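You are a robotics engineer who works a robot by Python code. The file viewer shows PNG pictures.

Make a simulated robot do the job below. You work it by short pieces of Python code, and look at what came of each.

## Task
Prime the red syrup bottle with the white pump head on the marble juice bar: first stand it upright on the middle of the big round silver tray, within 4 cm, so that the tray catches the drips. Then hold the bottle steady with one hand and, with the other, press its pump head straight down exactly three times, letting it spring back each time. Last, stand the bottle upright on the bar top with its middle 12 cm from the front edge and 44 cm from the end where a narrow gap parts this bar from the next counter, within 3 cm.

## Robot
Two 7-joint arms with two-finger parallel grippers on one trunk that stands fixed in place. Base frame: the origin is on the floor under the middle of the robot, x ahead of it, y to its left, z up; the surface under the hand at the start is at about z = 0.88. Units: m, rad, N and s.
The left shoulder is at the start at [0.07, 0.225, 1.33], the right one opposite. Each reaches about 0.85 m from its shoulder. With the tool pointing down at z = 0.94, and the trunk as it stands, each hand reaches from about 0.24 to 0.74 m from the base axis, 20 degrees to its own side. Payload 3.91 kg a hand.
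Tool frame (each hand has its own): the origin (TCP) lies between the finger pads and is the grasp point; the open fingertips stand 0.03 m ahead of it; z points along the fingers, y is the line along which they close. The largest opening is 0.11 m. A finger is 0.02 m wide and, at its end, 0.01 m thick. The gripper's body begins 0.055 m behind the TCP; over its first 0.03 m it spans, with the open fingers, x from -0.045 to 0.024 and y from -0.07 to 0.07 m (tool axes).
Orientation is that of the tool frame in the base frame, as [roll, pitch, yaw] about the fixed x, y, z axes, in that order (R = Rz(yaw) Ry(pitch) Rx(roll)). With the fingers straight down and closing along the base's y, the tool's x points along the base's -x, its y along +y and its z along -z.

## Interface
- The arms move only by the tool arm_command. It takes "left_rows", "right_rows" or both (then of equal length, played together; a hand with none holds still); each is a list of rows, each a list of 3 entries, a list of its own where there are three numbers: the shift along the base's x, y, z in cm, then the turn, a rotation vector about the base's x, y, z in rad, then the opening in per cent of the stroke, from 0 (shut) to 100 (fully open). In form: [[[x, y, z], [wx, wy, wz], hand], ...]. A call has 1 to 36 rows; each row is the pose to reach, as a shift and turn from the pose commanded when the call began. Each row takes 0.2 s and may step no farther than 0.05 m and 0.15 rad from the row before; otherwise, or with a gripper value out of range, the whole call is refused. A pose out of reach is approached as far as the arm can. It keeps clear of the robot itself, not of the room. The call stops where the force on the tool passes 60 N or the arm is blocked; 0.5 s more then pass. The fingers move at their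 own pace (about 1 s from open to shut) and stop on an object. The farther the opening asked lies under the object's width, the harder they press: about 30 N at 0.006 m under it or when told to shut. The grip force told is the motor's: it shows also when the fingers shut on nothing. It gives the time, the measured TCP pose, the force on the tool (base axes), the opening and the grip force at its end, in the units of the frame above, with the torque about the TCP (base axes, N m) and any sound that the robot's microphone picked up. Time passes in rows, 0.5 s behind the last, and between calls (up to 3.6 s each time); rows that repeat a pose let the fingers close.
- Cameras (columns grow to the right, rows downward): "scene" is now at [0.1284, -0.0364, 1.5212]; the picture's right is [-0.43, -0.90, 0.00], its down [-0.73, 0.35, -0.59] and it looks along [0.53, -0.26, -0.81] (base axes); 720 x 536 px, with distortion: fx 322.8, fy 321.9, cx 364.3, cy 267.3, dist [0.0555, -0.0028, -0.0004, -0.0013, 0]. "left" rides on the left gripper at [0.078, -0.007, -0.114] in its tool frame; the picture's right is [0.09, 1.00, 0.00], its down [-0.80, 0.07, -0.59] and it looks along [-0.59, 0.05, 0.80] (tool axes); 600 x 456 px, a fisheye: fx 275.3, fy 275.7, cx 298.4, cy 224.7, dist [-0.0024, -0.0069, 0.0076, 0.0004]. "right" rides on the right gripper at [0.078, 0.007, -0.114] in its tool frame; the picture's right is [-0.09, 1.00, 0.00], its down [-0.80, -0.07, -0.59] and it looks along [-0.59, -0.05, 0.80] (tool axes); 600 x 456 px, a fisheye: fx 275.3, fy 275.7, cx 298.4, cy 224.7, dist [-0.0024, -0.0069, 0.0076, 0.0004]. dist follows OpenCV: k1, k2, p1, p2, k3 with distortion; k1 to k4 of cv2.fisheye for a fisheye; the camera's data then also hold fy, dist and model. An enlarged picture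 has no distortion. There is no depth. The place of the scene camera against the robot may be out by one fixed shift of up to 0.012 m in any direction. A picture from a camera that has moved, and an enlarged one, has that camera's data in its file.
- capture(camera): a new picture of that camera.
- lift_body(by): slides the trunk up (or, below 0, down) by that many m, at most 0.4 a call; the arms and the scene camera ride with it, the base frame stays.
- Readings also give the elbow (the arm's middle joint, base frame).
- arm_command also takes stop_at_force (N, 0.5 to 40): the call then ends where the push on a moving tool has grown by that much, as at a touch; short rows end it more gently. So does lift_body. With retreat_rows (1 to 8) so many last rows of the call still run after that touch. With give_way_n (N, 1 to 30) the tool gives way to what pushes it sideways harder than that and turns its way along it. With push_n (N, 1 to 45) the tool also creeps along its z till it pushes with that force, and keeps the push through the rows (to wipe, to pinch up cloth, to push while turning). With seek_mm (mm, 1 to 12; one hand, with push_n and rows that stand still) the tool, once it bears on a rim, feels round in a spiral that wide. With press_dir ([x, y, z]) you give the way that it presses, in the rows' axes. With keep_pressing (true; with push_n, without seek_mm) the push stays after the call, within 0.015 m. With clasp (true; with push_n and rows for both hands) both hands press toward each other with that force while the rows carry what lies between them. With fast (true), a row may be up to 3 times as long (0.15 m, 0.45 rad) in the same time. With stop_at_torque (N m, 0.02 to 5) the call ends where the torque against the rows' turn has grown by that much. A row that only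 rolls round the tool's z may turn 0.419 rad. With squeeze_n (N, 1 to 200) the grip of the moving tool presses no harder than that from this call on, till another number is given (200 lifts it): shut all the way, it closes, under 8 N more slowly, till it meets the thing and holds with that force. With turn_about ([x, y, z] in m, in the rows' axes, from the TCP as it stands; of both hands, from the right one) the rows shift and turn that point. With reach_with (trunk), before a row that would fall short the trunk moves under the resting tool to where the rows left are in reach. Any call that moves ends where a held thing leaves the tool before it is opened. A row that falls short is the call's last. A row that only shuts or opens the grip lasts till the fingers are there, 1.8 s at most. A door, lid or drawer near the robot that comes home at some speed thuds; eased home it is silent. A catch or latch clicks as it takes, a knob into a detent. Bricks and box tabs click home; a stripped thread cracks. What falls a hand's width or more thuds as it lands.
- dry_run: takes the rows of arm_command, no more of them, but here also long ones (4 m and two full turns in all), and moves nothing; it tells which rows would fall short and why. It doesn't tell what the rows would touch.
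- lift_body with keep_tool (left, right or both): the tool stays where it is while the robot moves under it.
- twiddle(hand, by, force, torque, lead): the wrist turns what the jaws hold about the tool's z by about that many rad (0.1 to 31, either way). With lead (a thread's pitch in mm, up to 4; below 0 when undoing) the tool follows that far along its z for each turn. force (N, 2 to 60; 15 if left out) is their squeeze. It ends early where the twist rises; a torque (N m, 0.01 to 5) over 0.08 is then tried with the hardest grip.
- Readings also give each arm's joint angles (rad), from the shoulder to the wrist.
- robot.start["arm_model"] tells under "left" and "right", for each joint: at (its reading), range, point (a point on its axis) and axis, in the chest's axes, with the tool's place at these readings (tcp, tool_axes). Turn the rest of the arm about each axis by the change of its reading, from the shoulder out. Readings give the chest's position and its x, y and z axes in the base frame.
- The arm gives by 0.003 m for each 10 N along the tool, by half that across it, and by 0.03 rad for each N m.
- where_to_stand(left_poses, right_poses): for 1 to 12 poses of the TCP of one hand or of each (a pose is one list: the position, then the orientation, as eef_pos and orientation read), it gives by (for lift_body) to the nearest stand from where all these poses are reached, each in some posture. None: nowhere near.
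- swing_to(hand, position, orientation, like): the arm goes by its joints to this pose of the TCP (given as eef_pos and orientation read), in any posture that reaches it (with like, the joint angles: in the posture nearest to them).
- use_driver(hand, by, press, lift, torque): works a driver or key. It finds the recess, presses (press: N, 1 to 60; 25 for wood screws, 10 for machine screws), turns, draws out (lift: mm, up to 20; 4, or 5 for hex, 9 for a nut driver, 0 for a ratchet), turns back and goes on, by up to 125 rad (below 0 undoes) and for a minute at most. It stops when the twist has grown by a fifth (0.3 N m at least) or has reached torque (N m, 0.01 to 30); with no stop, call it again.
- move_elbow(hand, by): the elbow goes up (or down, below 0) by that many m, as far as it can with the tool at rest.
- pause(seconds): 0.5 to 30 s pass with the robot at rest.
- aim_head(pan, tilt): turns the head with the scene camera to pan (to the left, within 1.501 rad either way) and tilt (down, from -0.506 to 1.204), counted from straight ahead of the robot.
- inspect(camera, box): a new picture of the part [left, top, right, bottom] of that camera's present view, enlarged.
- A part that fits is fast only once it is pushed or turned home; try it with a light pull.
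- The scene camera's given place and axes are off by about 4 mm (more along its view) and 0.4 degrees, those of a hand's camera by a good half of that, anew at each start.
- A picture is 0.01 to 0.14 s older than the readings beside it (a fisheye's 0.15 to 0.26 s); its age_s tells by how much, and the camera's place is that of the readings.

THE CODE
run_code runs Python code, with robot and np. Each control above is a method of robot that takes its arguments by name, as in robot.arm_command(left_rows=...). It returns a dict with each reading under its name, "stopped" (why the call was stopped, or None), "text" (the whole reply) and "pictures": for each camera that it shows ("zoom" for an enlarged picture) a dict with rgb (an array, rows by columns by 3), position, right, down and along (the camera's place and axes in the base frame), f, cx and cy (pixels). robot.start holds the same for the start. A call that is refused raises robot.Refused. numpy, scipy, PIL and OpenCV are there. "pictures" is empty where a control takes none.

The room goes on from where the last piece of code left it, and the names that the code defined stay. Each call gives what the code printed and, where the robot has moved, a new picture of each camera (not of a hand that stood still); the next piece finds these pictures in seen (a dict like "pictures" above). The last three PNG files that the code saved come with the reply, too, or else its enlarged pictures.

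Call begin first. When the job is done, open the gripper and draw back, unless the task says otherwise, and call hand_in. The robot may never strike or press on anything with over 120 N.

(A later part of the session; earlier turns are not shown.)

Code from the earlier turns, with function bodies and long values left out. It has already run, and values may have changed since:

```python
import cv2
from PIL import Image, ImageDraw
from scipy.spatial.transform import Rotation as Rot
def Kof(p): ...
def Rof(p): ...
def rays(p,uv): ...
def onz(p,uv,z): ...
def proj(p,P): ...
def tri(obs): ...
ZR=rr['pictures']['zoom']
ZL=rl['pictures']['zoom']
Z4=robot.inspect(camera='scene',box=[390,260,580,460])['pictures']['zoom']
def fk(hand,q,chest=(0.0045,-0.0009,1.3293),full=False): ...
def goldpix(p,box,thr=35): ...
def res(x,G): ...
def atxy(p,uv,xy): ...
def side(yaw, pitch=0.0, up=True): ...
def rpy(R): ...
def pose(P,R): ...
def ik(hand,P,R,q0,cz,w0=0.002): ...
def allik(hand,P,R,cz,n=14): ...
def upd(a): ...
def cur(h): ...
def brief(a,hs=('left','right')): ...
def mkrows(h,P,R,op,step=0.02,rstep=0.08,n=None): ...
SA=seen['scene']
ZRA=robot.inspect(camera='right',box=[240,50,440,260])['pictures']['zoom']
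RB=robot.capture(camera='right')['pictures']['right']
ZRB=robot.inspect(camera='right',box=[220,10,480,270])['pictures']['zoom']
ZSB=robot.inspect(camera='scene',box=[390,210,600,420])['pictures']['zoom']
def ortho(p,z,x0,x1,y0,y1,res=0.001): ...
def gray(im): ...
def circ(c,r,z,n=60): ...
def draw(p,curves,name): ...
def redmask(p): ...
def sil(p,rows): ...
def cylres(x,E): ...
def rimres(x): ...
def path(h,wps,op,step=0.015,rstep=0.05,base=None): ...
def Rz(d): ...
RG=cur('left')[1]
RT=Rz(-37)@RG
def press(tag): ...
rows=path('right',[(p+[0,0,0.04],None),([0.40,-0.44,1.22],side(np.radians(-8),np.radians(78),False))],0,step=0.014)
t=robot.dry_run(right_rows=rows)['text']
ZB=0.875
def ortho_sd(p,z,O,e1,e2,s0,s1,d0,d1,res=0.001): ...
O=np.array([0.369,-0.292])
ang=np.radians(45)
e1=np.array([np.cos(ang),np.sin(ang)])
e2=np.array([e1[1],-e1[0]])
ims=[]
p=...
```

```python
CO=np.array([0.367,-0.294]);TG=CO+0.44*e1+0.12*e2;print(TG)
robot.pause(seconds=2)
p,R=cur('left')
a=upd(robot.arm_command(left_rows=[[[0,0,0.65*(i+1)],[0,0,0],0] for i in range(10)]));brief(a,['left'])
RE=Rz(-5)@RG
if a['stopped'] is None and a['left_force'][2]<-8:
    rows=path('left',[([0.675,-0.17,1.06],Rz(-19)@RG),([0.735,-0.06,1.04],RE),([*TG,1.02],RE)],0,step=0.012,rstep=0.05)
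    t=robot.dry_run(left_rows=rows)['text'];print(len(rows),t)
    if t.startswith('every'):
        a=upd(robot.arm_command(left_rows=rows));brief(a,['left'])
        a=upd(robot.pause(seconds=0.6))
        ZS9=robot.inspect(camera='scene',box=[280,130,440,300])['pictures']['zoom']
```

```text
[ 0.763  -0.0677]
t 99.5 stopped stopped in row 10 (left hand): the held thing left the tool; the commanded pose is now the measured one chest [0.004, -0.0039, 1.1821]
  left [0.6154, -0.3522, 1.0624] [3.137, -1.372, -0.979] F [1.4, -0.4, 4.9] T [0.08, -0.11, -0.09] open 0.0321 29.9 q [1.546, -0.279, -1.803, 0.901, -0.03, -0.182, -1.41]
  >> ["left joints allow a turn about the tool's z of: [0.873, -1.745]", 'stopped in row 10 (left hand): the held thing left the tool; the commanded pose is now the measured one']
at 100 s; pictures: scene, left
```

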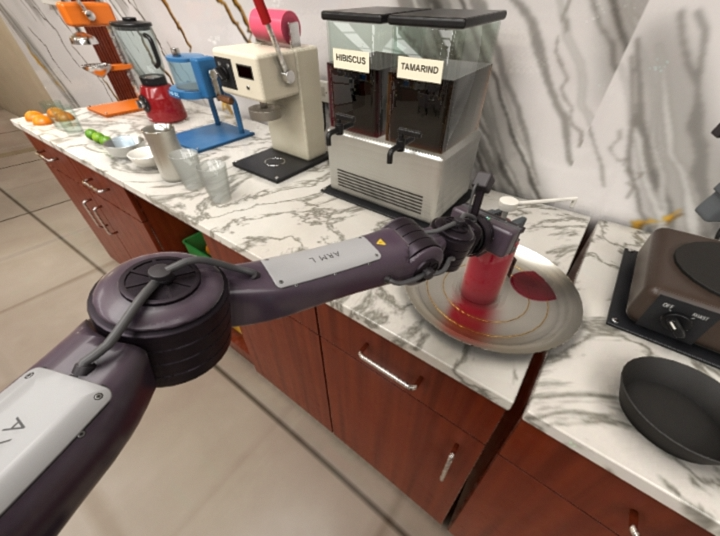

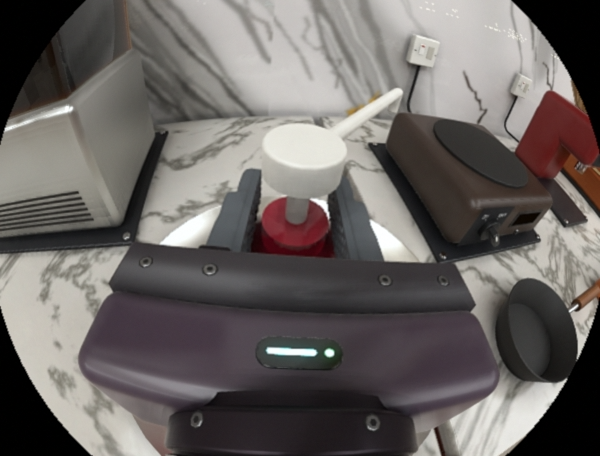

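```python
print(a['text'])
ZS10=robot.inspect(camera='scene',box=[390,140,620,370])['pictures']['zoom']
ZR10=robot.inspect(camera='right',box=[270,70,470,270])['pictures']['zoom']
```

```text
time_s: 99.5
left_eef_pos: [0.6154, -0.3522, 1.0624]
left_orientation: [3.137, -1.372, -0.979]
left_force: [1.4, -0.4, 4.9]
left_torque: [0.08, -0.11, -0.09]
left_opening: 0.0321
left_finger_force: 29.9
left_joint angles: [1.546, -0.279, -1.803, 0.901, -0.03, -0.182, -1.41]
left_elbow: [0.3521, 0.1246, 1.1694]
right_eef_pos: [0.3995, -0.4385, 1.2191]
right_orientation: [3.141, 0.21, 3.005]
right_force: [-0.7, -0.5, 0.4]
right_torque: [0.03, 0.01, 0.01]
right_opening: 0.0002
right_finger_force: 23.6
right_joint angles: [0.18, 2.44, 0.084, 1.765, -1.395, 0.826, 2.026]
right_elbow: [0.0467, -0.4142, 1.4126]
left joints allow a turn about the tool's z of: [0.873, -1.745]
trunk travel left (down, up): [-0.677, 0.263]
chest position: [0.004, -0.0039, 1.1821]
chest axes: [[1.0, 0.0, -0.0033], [0.0, 1.0, 0.0023], [0.0033, -0.0023, 1.0]]
head pan, tilt: [-0.15, 0.7]
stopped in row 10 (left hand): the held thing left the tool; the commanded pose is now the measured one
at 100 s; pictures: 191_zoom.png, 192_zoom.png
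```

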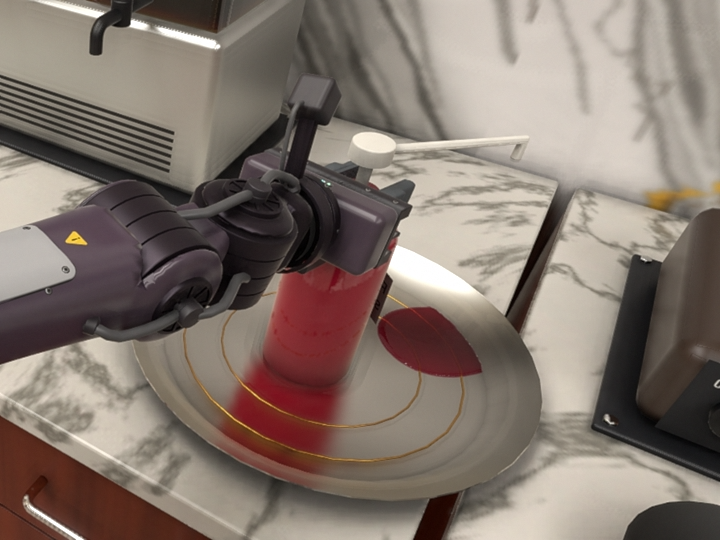

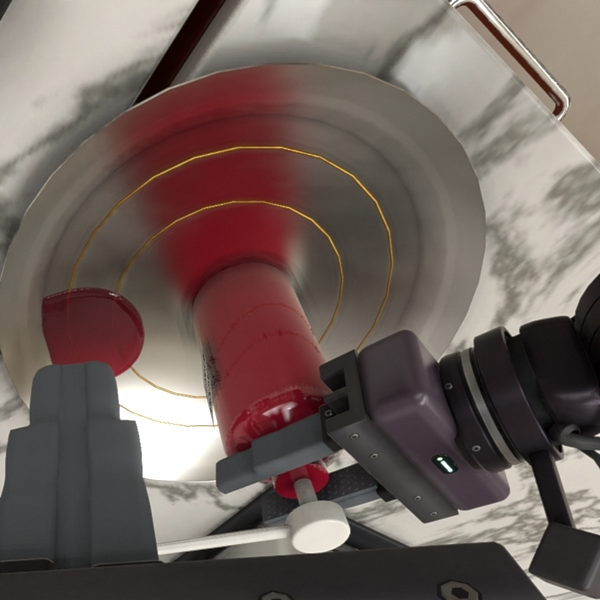

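```python
a=upd(robot.arm_command(left_rows=[[[0,0,0],[0,0,0],100]]*3));brief(a,['left'])
rows=path('left',[([0.6155,-0.350,0.99],RT)],100,step=0.008)
t=robot.dry_run(left_rows=rows)['text'];print(t)
a=upd(robot.arm_command(left_rows=rows,stop_at_force=5));brief(a,['left'])
if a['stopped'] is None:
    a=upd(robot.arm_command(left_rows=[[[0,0,0],[0,0,0],82]]*2))
    a=upd(robot.arm_command(left_rows=[[[0,0,0],[0,0,0],0]]*5,squeeze_n=200));brief(a,['left'])
```

```text
t 101.5 stopped None chest [0.0055, -0.003, 1.1825]
  left [0.6166, -0.3514, 1.0622] [3.137, -1.368, -0.977] F [-0.3, 0.3, -0.8] T [-0.04, 0.0, -0.01] open 0.1102 0.0 q [1.548, -0.281, -1.801, 0.899, -0.035, -0.182, -1.408]
  >> ["left joints allow a turn about the tool's z of: [0.873, -1.745]"]
every row is in reach
t 104.8 stopped None chest [0.0055, -0.003, 1.1825]
  left [0.6138, -0.3485, 0.9868] [3.139, -1.368, -0.98] F [0.1, 0.1, -0.5] T [-0.02, -0.03, 0.0] open 0.1102 0.0 q [1.396, -0.319, -1.897, 0.801, 0.098, -0.161, -1.473]
  >> ["left joints allow a turn about the tool's z of: [0.349, -1.396]"]
t 107.7 stopped None chest [0.0059, -0.003, 1.1825]
  left [0.6144, -0.3502, 0.9855] [3.119, -1.368, -0.954] F [0.8, 0.7, 0.4] T [-0.05, -0.04, 0.0] open 0.0791 30.1 q [1.395, -0.321, -1.894, 0.799, 0.096, -0.161, -1.471]
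  >> ["left joints allow a turn about the tool's z of: [0.524, -1.396]"]
at 108 s; pictures: scene, left
```

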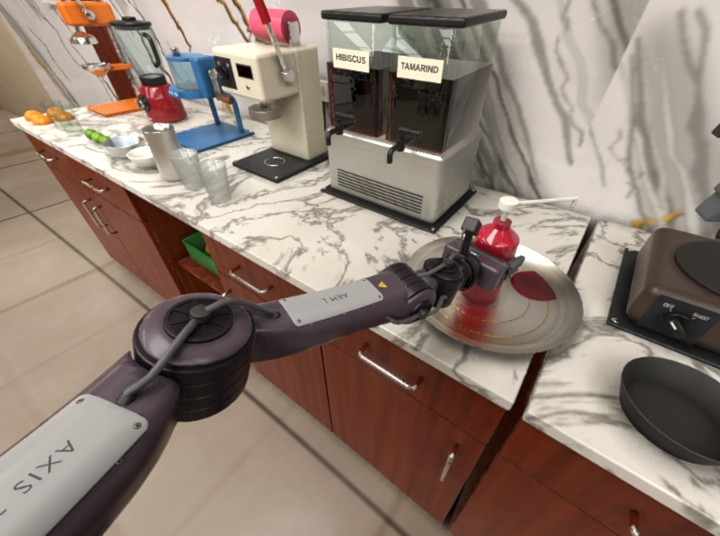

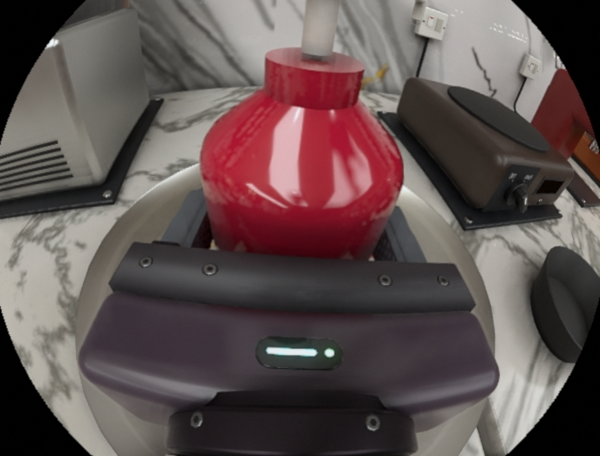

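```python
def collar():
    im=robot.capture(camera='left')['pictures']['left'];m=redmask(im)[:,275:295]
    return float(np.mean([np.nonzero(m[:,j])[0].min() for j in range(m.shape[1])]))
c0=collar();print('collar row',c0)
for k in range(10):
    a=upd(robot.arm_command(left_rows=[[[0,0,0.075],[0,0,0],0]]+[[[0,0,0.15],[0,0,0],0]]*3))
    cc=collar();print(k,a['left_eef_pos'],a['left_force'],a['left_torque'],a['left_opening'],cc,a['stopped'])
    if cc-c0>8 or a['stopped']: break
```

```text
collar row 64.45
0 [0.6152, -0.3499, 0.9863] [0.8, 1.2, -6.6] [-0.04, -0.11, 0.01] 0.0791 64.45 None
1 [0.6137, -0.3501, 0.9876] [-0.6, 0.2, -8.5] [-0.11, -0.05, 0.0] 0.0791 64.4 None
2 [0.6132, -0.3515, 0.9883] [-0.4, 0.0, -10.7] [-0.03, -0.05, -0.01] 0.0791 64.4 None
3 [0.6139, -0.3506, 0.9938] [0.7, -0.5, -10.4] [-0.08, -0.07, 0.01] 0.0791 64.45 None
4 [0.614, -0.3503, 0.9949] [-0.1, 0.1, -11.0] [-0.08, -0.05, 0.01] 0.0791 64.45 None
5 [0.6142, -0.3489, 0.9964] [0.1, -0.6, -11.4] [-0.08, -0.04, 0.04] 0.0791 64.3 None
6 [0.6148, -0.3486, 0.9977] [-0.4, 0.4, -12.1] [-0.06, -0.1, 0.0] 0.0791 64.05 None
7 [0.6148, -0.3491, 0.999] [-0.3, -0.4, -11.3] [-0.08, -0.03, -0.02] 0.0791 64.05 None
8 [0.6154, -0.3494, 0.9989] [-0.2, 0.9, -10.3] [-0.05, -0.04, 0.02] 0.0791 64.3 None
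9 [0.6141, -0.3496, 1.0007] [1.0, -0.5, -11.5] [-0.09, -0.03, 0.04] 0.0791 64.35 None
at 118 s; pictures: scene, left
```

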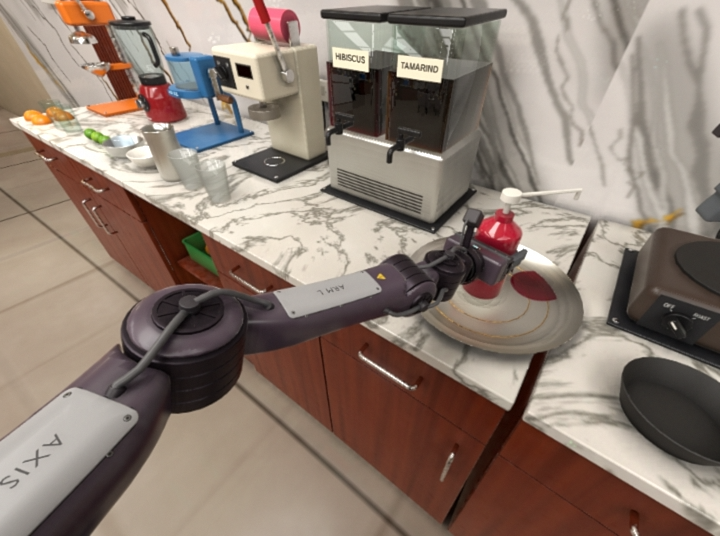

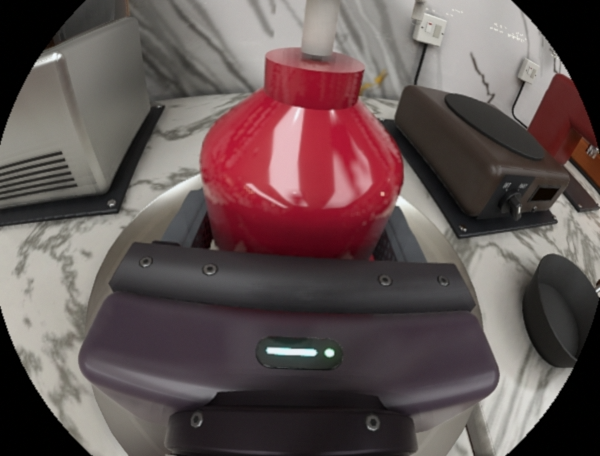

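```python
a=upd(robot.arm_command(left_rows=[[[0,0,-0.1*(i+1)],[0,0,0],0] for i in range(13)]));brief(a,['left'])
for k in range(22):
    a=upd(robot.arm_command(left_rows=[[[0,0,-0.1],[0,0,0],0]]*3))
    cc=collar();print(k,a['left_eef_pos'],a['left_force'],a['left_opening'],cc,a['stopped'],[l for l in a['text'].split('\n') if 'reach' in l])
    if abs(cc-c0)>3 or a['stopped'] or a['left_force'][2]>24: break
```

```text
t 120.6 stopped None chest [0.0067, -0.0047, 1.1812]
  left [0.6138, -0.3495, 0.9877] [3.116, -1.368, -0.953] F [0.3, -0.7, -11.1] T [-0.04, -0.05, 0.02] open 0.0791 29.9 q [1.401, -0.309, -1.887, 0.822, 0.093, -0.171, -1.473]
  >> ["left joints allow a turn about the tool's z of: [0.524, -1.396]"]
0 [0.6151, -0.3489, 0.9865] [-0.7, -0.3, -12.0] 0.0791 64.4 None []
1 [0.6131, -0.3507, 0.9862] [-0.9, 0.6, -10.5] 0.0791 64.45 None []
2 [0.614, -0.3515, 0.9863] [0.0, -0.4, -9.8] 0.0791 64.45 None []
3 [0.614, -0.3515, 0.9863] [-0.6, -0.5, -8.5] 0.0791 64.4 None []
4 [0.614, -0.3514, 0.9863] [-0.6, -0.3, -5.9] 0.0791 64.45 None []
5 [0.614, -0.3513, 0.9863] [1.6, -2.6, -1.9] 0.0791 64.5 None []
6 [0.614, -0.3513, 0.9863] [1.4, -2.7, -0.1] 0.0791 64.45 None []
7 [0.614, -0.3512, 0.9863] [1.9, -2.8, 1.3] 0.0791 64.5 None []
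8 [0.6139, -0.3512, 0.9863] [1.4, -2.9, 3.4] 0.0791 64.5 None []
9 [0.6139, -0.3512, 0.9863] [0.0, -0.6, 5.6] 0.0791 64.4 None []
10 [0.6139, -0.3512, 0.9863] [1.1, -1.4, 5.8] 0.0791 64.35 None []
11 [0.6139, -0.3512, 0.9863] [-0.2, -1.7, 10.6] 0.0791 64.35 None []
12 [0.6139, -0.3511, 0.9863] [1.8, -2.2, 12.3] 0.0791 64.4 None []
13 [0.6139, -0.3511, 0.9863] [0.7, -1.7, 12.9] 0.0791 64.2 None []
14 [0.6139, -0.3511, 0.9863] [0.3, -3.0, 16.8] 0.0791 64.25 None []
15 [0.6139, -0.351, 0.9863] [0.6, -2.5, 17.9] 0.0791 64.15 None []
16 [0.6139, -0.351, 0.9863] [0.0, -3.2, 17.8] 0.0791 63.95 None []
17 [0.6139, -0.351, 0.9863] [0.3, -3.4, 19.8] 0.0791 63.9 None []
18 [0.6133, -0.3509, 0.9858] [0.3, -3.2, 23.3] 0.0791 63.8 None []
19 [0.6133, -0.3509, 0.9858] [0.3, -2.7, 24.1] 0.0791 63.75 None []
at 135 s; pictures: scene, left
```

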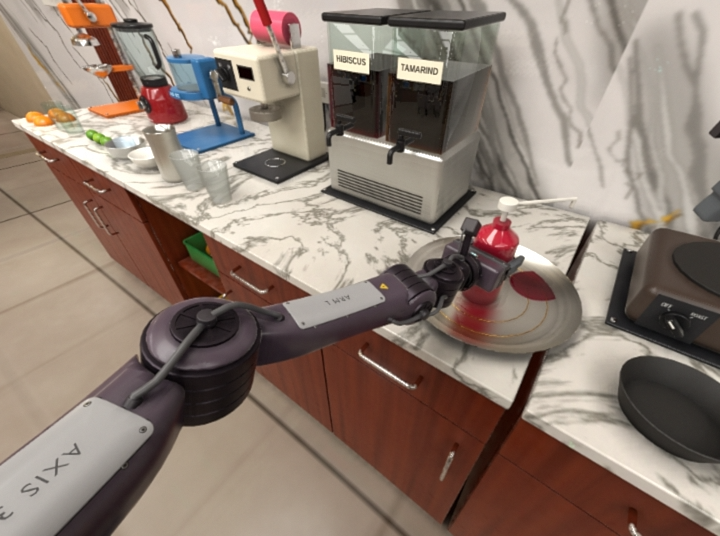

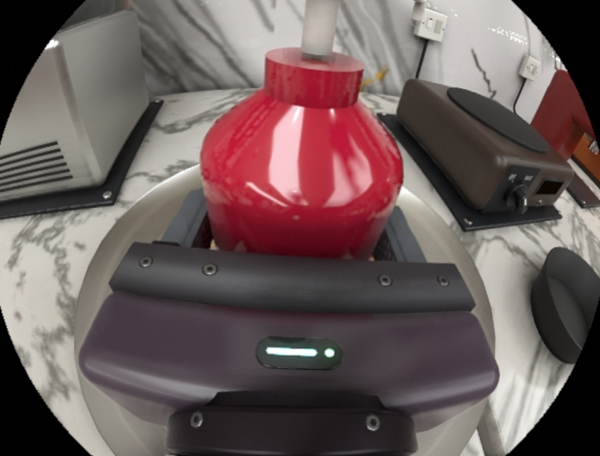

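```python
ok=True
for D,n in [(1.3,8),(1.2,12),(1.5,10),(2.0,10)]:
    a=upd(robot.arm_command(left_rows=[[[0,0,D*(i+1)/n],[0,0,0],0] for i in range(n)]+[[[0,0,D],[0,0,0],0]]*2))
    cc=collar();print(D,a['left_eef_pos'],a['left_force'],a['left_opening'],cc,a['stopped'])
    if abs(cc-c0)>4 or a['stopped']: ok=False;break
print(ok)
```

```text
1.3 [0.6134, -0.3509, 0.9858] [1.2, -1.5, 3.2] 0.0791 63.6 None
1.2 [0.6138, -0.3509, 0.9948] [0.2, -0.8, -10.6] 0.0791 63.75 None
1.5 [0.6163, -0.3501, 1.0096] [-0.1, 0.6, -10.0] 0.0791 63.65 None
2.0 [0.6141, -0.3487, 1.0284] [0.1, 0.1, -10.5] 0.0791 63.35 None
True
at 145 s; pictures: scene, left
```

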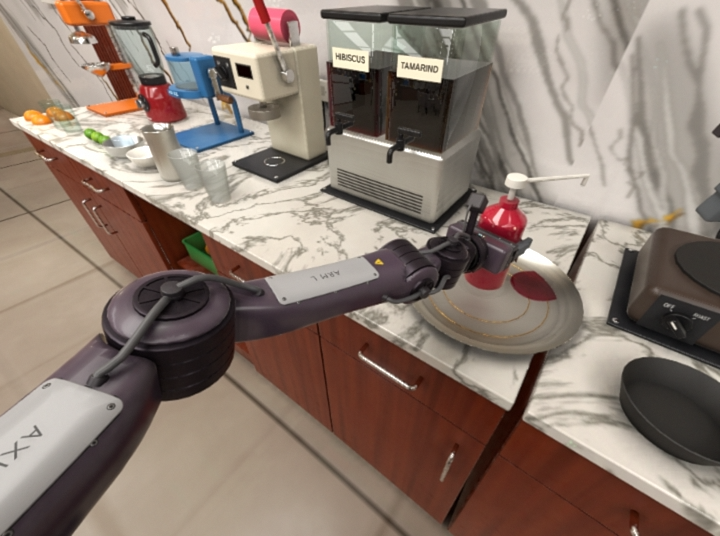

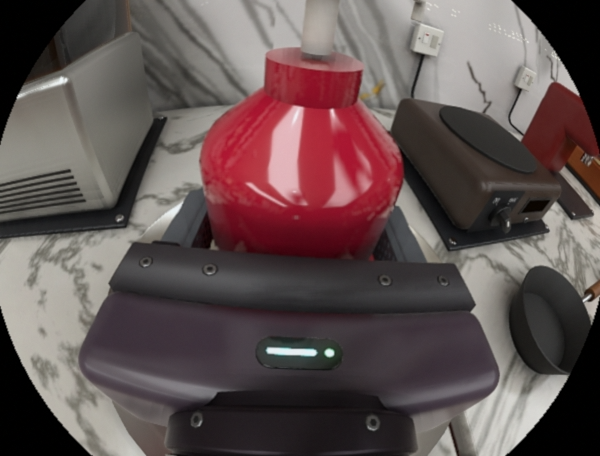

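```python
def smooth(h,P,R,op,n):
    p0,R0=cur(h);d=np.array(P)-p0;w=Rot.from_matrix(R@R0.T).as_rotvec();rows=[]
    for i in range(n):
        t=(i+1)/n;t=t*t*(3-2*t);rows.append([(100*d*t).tolist(),(w*t).tolist(),op])
    return rows
for P,R,n in [([0.615,-0.345,1.038],RT,6),([0.705,-0.125,1.038],Rz(-14)@RG,36),([*TG,1.0],RE,22)]:
    rows=smooth('left',P,R,0,n)
    t=robot.dry_run(left_rows=rows)['text']
    if not t.startswith('every'): print(t);break
    a=upd(robot.arm_command(left_rows=rows))
    cc=collar();print(a['left_eef_pos'],a['left_orientation'],a['left_force'],a['left_opening'],cc,a['stopped'])
    if abs(cc-c0)>4 or a['stopped']: break
a=upd(robot.pause(seconds=0.6))
ZS11=robot.inspect(camera='scene',box=[280,130,450,310])['pictures']['zoom']
```

```text
[0.6167, -0.3455, 1.0377] [3.113, -1.369, -0.951] [-0.3, -0.4, -11.7] 0.0791 63.3 None
[0.704, -0.1264, 1.0378] [3.132, -1.364, -0.579] [-1.1, 0.1, -11.7] 0.0791 48.45 None
at 155 s; pictures: scene, left, 279_zoom.png
```

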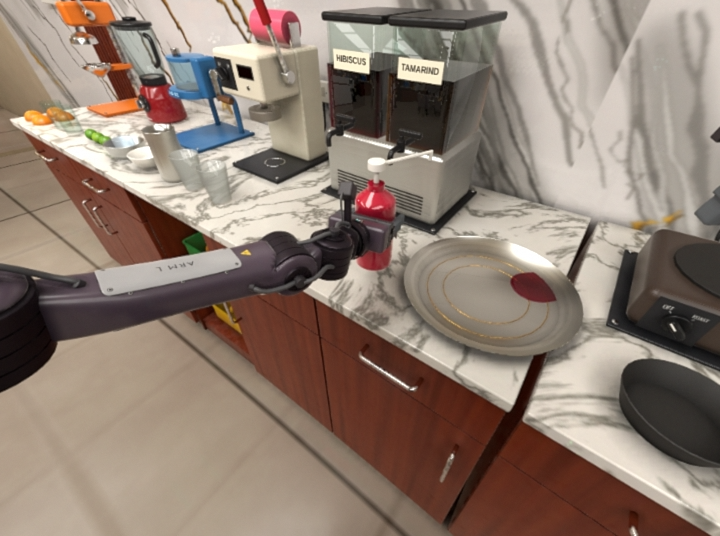

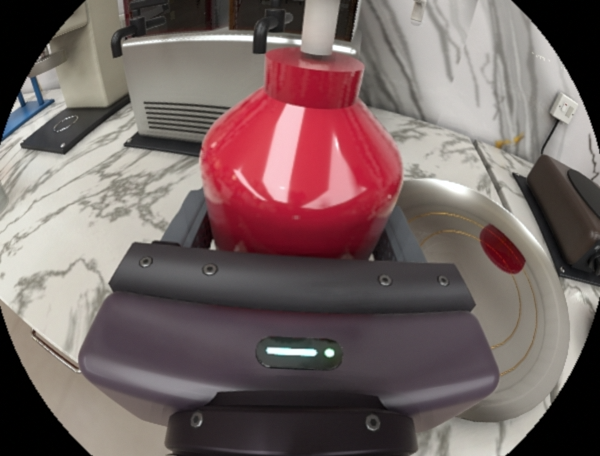

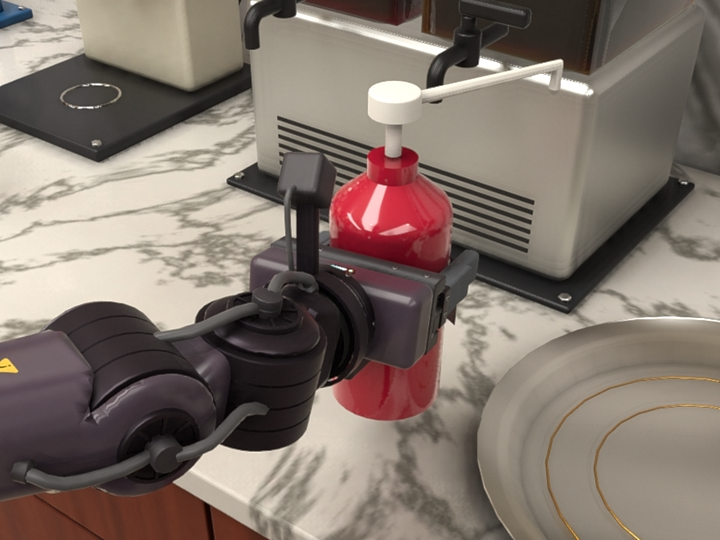

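```python
rows=smooth('left',[*TG,0.998],RE,0,22)
t=robot.dry_run(left_rows=rows)['text'];print(t)
a=upd(robot.arm_command(left_rows=rows));brief(a,['left'])
if a['stopped'] is None:
    a=upd(robot.arm_command(left_rows=[[[0,0,-0.12*(i+1)],[0,0,0],0] for i in range(24)],stop_at_force=7));brief(a,['left'])
    for k in range(6):
        a=upd(robot.pause(seconds=0.6));print(a['left_eef_pos'],a['left_force'])
        if a['left_force'][2]>-2.5: break
        upd(robot.arm_command(left_rows=[[[0,0,-0.1],[0,0,0],0]]*2))
ZS12=robot.inspect(camera='scene',box=[280,130,450,310])['pictures']['zoom']
```

```text
every row is in reach
t 159.4 stopped None chest [0.0076, -0.0028, 1.186]
  left [0.7631, -0.0668, 0.9989] [3.141, -1.369, -0.414] F [0.0, 0.2, -11.3] T [-0.06, -0.08, 0.01] open 0.0791 29.9 q [1.464, 0.22, -1.864, 1.138, 0.087, -0.51, -1.419]
  >> ["left joints allow a turn about the tool's z of: [2.269, -3.665]"]
t 163.6 stopped stopped in row 19 (left hand): the force on the tool changed by as much as was asked; the commanded pose now lies on the row's line, as far along as the tool got chest [0.0068, -0.0024, 1.186]
  left [0.7613, -0.0663, 0.9817] [3.132, -1.373, -0.401] F [0.9, -0.2, -7.0] T [-0.18, -0.14, 0.02] open 0.0791 30.2 q [1.435, 0.202, -1.883, 1.103, 0.127, -0.497, -1.428]
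  >> ["left joints allow a turn about the tool's z of: [2.269, -3.665]", "stopped in row 19 (left hand): the force on the tool changed by as much as was asked; the commanded pose now lies on the row's line, as far along as the tool got"]
[0.7614, -0.0663, 0.9818] [-0.3, -0.3, -6.9]
[0.7613, -0.0661, 0.9817] [-0.2, 0.0, -5.7]
[0.7613, -0.0661, 0.9817] [0.3, -0.2, -1.2]
at 166 s; pictures: scene, left, 289_zoom.png
```

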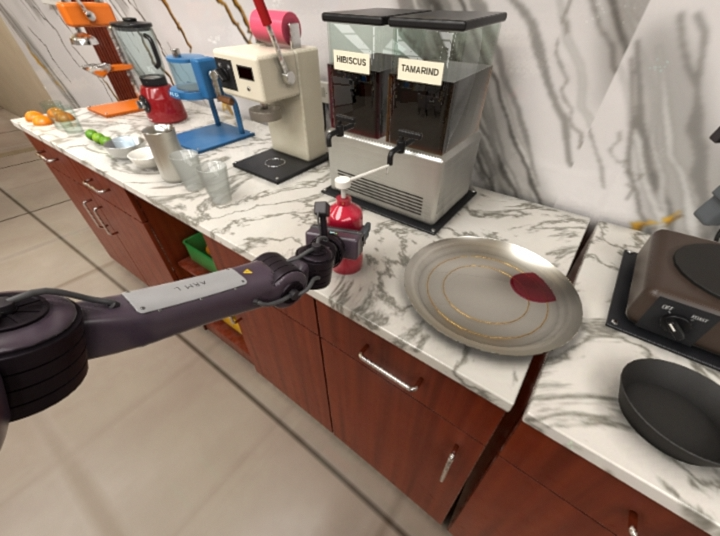

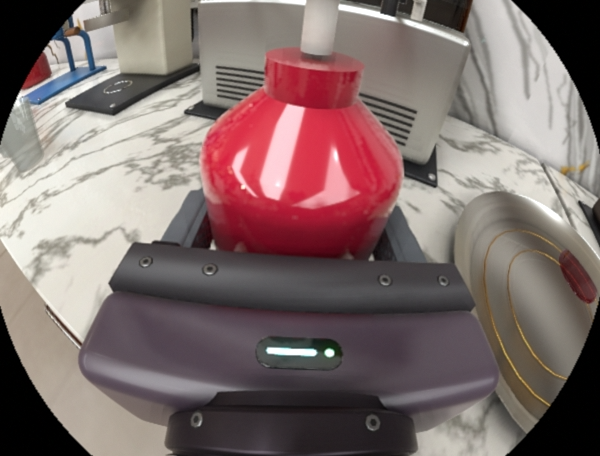

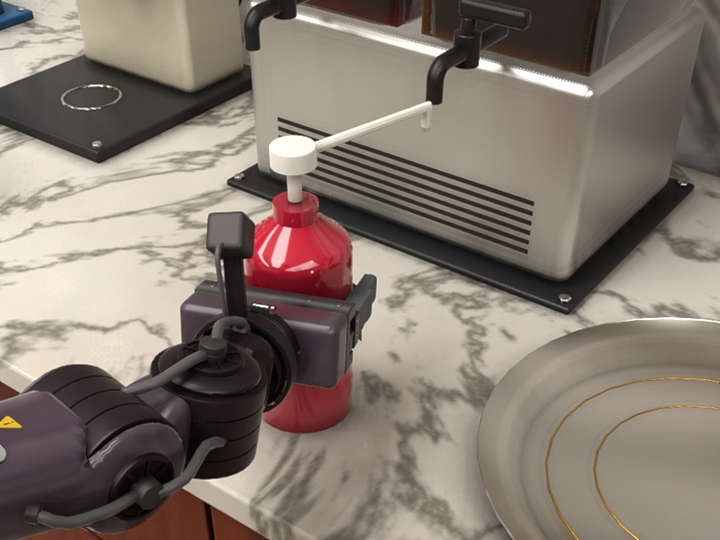

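```python
a=upd(robot.arm_command(left_rows=[[[0,0,0],[0,0,0],80],[[0,0,0],[0,0,0],100],[[0,0,0],[0,0,0],100]]));brief(a,['left'])
p,R=cur('left');uu=R[:,2].copy();uu[2]=0;uu/=np.linalg.norm(uu)
if a['left_opening']>0.105:
    a=upd(robot.arm_command(left_rows=path('left',[(p-0.11*uu+[0,0,0.005],None),(p-0.22*uu+[0,0,0.10],None)],100,step=0.011)));brief(a,['left'])
    a=upd(robot.pause(seconds=1.5))
    LZ=robot.capture(camera='left')['pictures']['left']
    SZ=robot.capture(camera='scene')['pictures']['scene']
    ZLF=robot.inspect(camera='left',box=[210,40,400,260])['pictures']['zoom']
    ZSF=robot.inspect(camera='scene',box=[280,150,560,430])['pictures']['zoom']
```

```text
t 169.2 stopped None chest [0.0051, -0.0006, 1.1868]
  left [0.7624, -0.067, 0.982] [3.125, -1.376, -0.395] F [0.6, 0.3, 0.6] T [-0.01, 0.01, 0.02] open 0.11 0.1 q [1.431, 0.199, -1.881, 1.093, 0.129, -0.49, -1.428]
  >> ["left joints allow a turn about the tool's z of: [2.269, -3.665]"]
t 174.7 stopped None chest [0.0042, -0.0015, 1.1889]
  left [0.5623, 0.0211, 1.0809] [3.125, -1.374, -0.396] F [0.0, -0.2, -0.3] T [-0.01, 0.02, -0.02] open 0.11 0.0 q [1.621, 0.831, -1.845, 2.161, 0.033, -0.902, -1.487]
  >> ["left joints allow a turn about the tool's z of: [2.269, -5.76]"]
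at 176 s; pictures: scene, left, 296_zoom.png, 297_zoom.png
```

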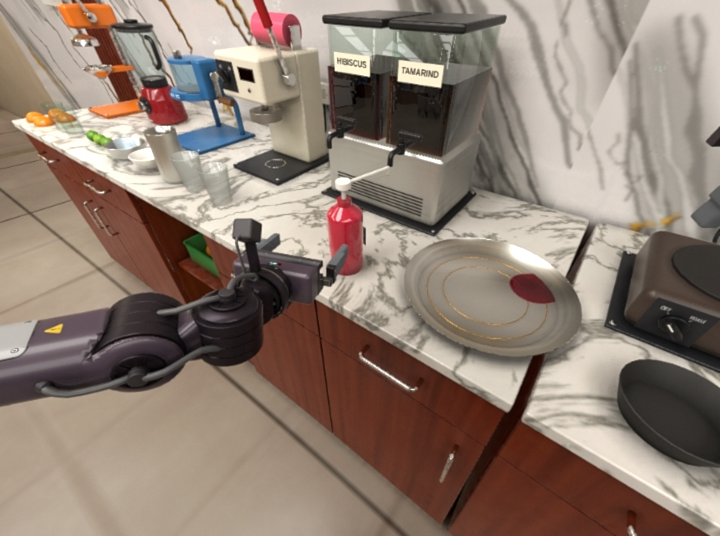

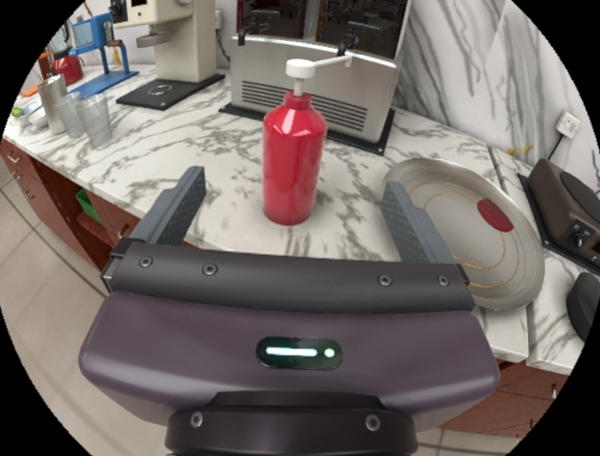

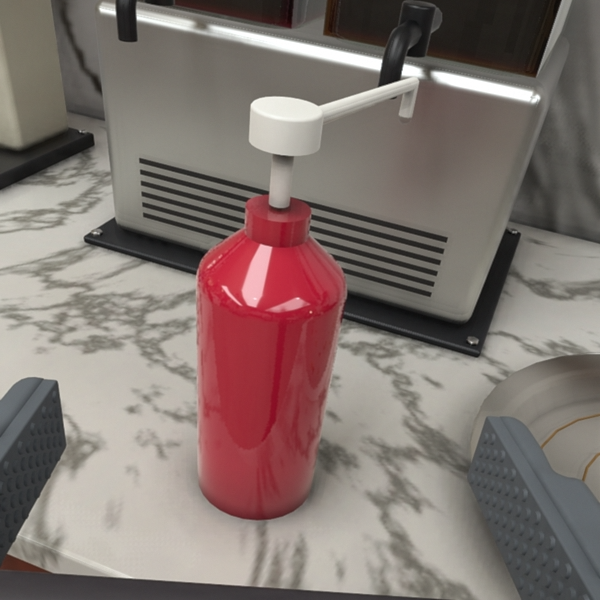

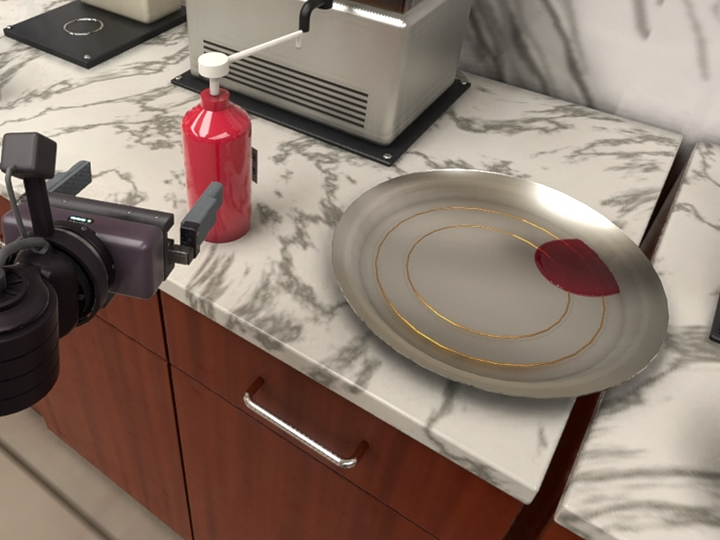

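```python
fp=onz(ZLF,[[256,519]],ZB)[0];dv=fp[:2]-np.array(ZLF['position'][:2]);cb=fp[:2]+0.04*dv/np.linalg.norm(dv)
print('left cam: centre',cb,'s,d',(cb-CO)@e1,(cb-CO)@e2)
hd=onz(ZLF,[[286,108]],1.102)[0];print('head',hd,(hd[:2]-CO)@e1,(hd[:2]-CO)@e2)
cL=onz(LZ,[[527,356]],ZB)[0];print('corner in left cam',cL)
ims=[]
for p in [LZ,SZ]:
    im=np.ascontiguousarray(ortho_sd(p,ZB,CO,e1,e2,-0.06,0.74,-0.04,0.36))
    cv2.line(im,(0,360),(800,360),(0,255,0),1);cv2.line(im,(740,0),(740,400),(0,255,0),1);cv2.circle(im,(300,240),40,(0,255,0),1);ims.append(im)
Image.fromarray(np.vstack(ims)).save('o.png')
a=upd(robot.arm_command(right_rows=[[[0,0,0],[0,0,0],100]]*2));brief(a)
```

```text
left cam: centre [ 0.7594 -0.0669] s,d 0.4380267864718929 0.1168879123472568
head [ 0.7548 -0.0608  1.102 ] 0.4390852743036342 0.10933314324072692
corner in left cam [ 0.3704 -0.2907  0.875 ]
t 178.0 stopped None chest [0.004, -0.0014, 1.1889]
  left [0.5621, 0.0211, 1.081] [3.122, -1.375, -0.394] F [0.2, 0.2, 0.3] T [0.01, 0.02, 0.04] open 0.11 0.1 q [1.621, 0.829, -1.845, 2.161, 0.035, -0.902, -1.487]
  right [0.4004, -0.4385, 1.2193] [3.137, 0.21, 3.005] F [-0.1, -0.1, 0.8] T [0.0, 0.04, 0.0] open 0.1096 0.1 q [0.183, 2.421, 0.075, 1.778, -1.384, 0.806, 2.037]
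  >> ["right joints allow a turn about the tool's z of: [0.873, -5.061]"]
at 178 s; pictures: scene, right, o.png
```

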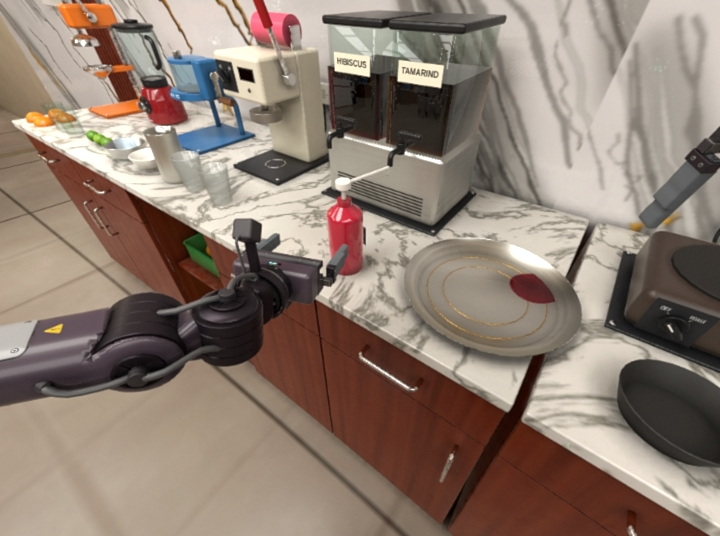

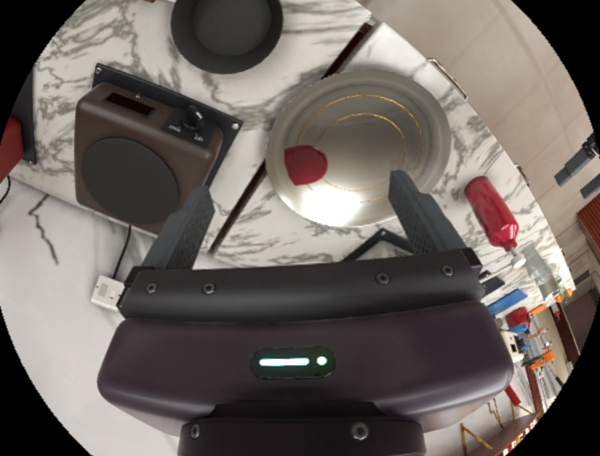

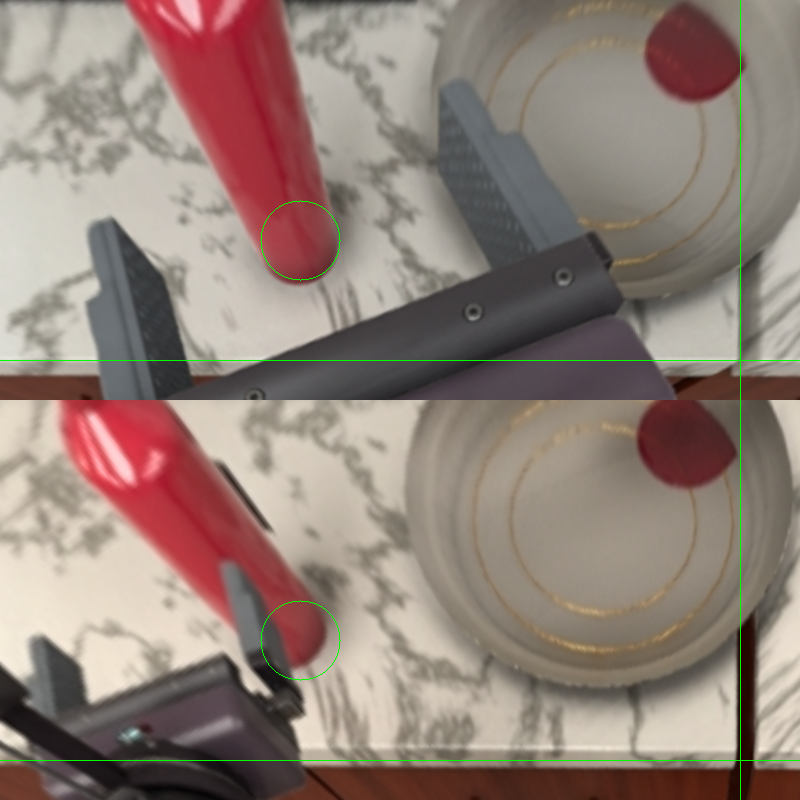

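Request:
hand_in()

```text
Handed in.
```

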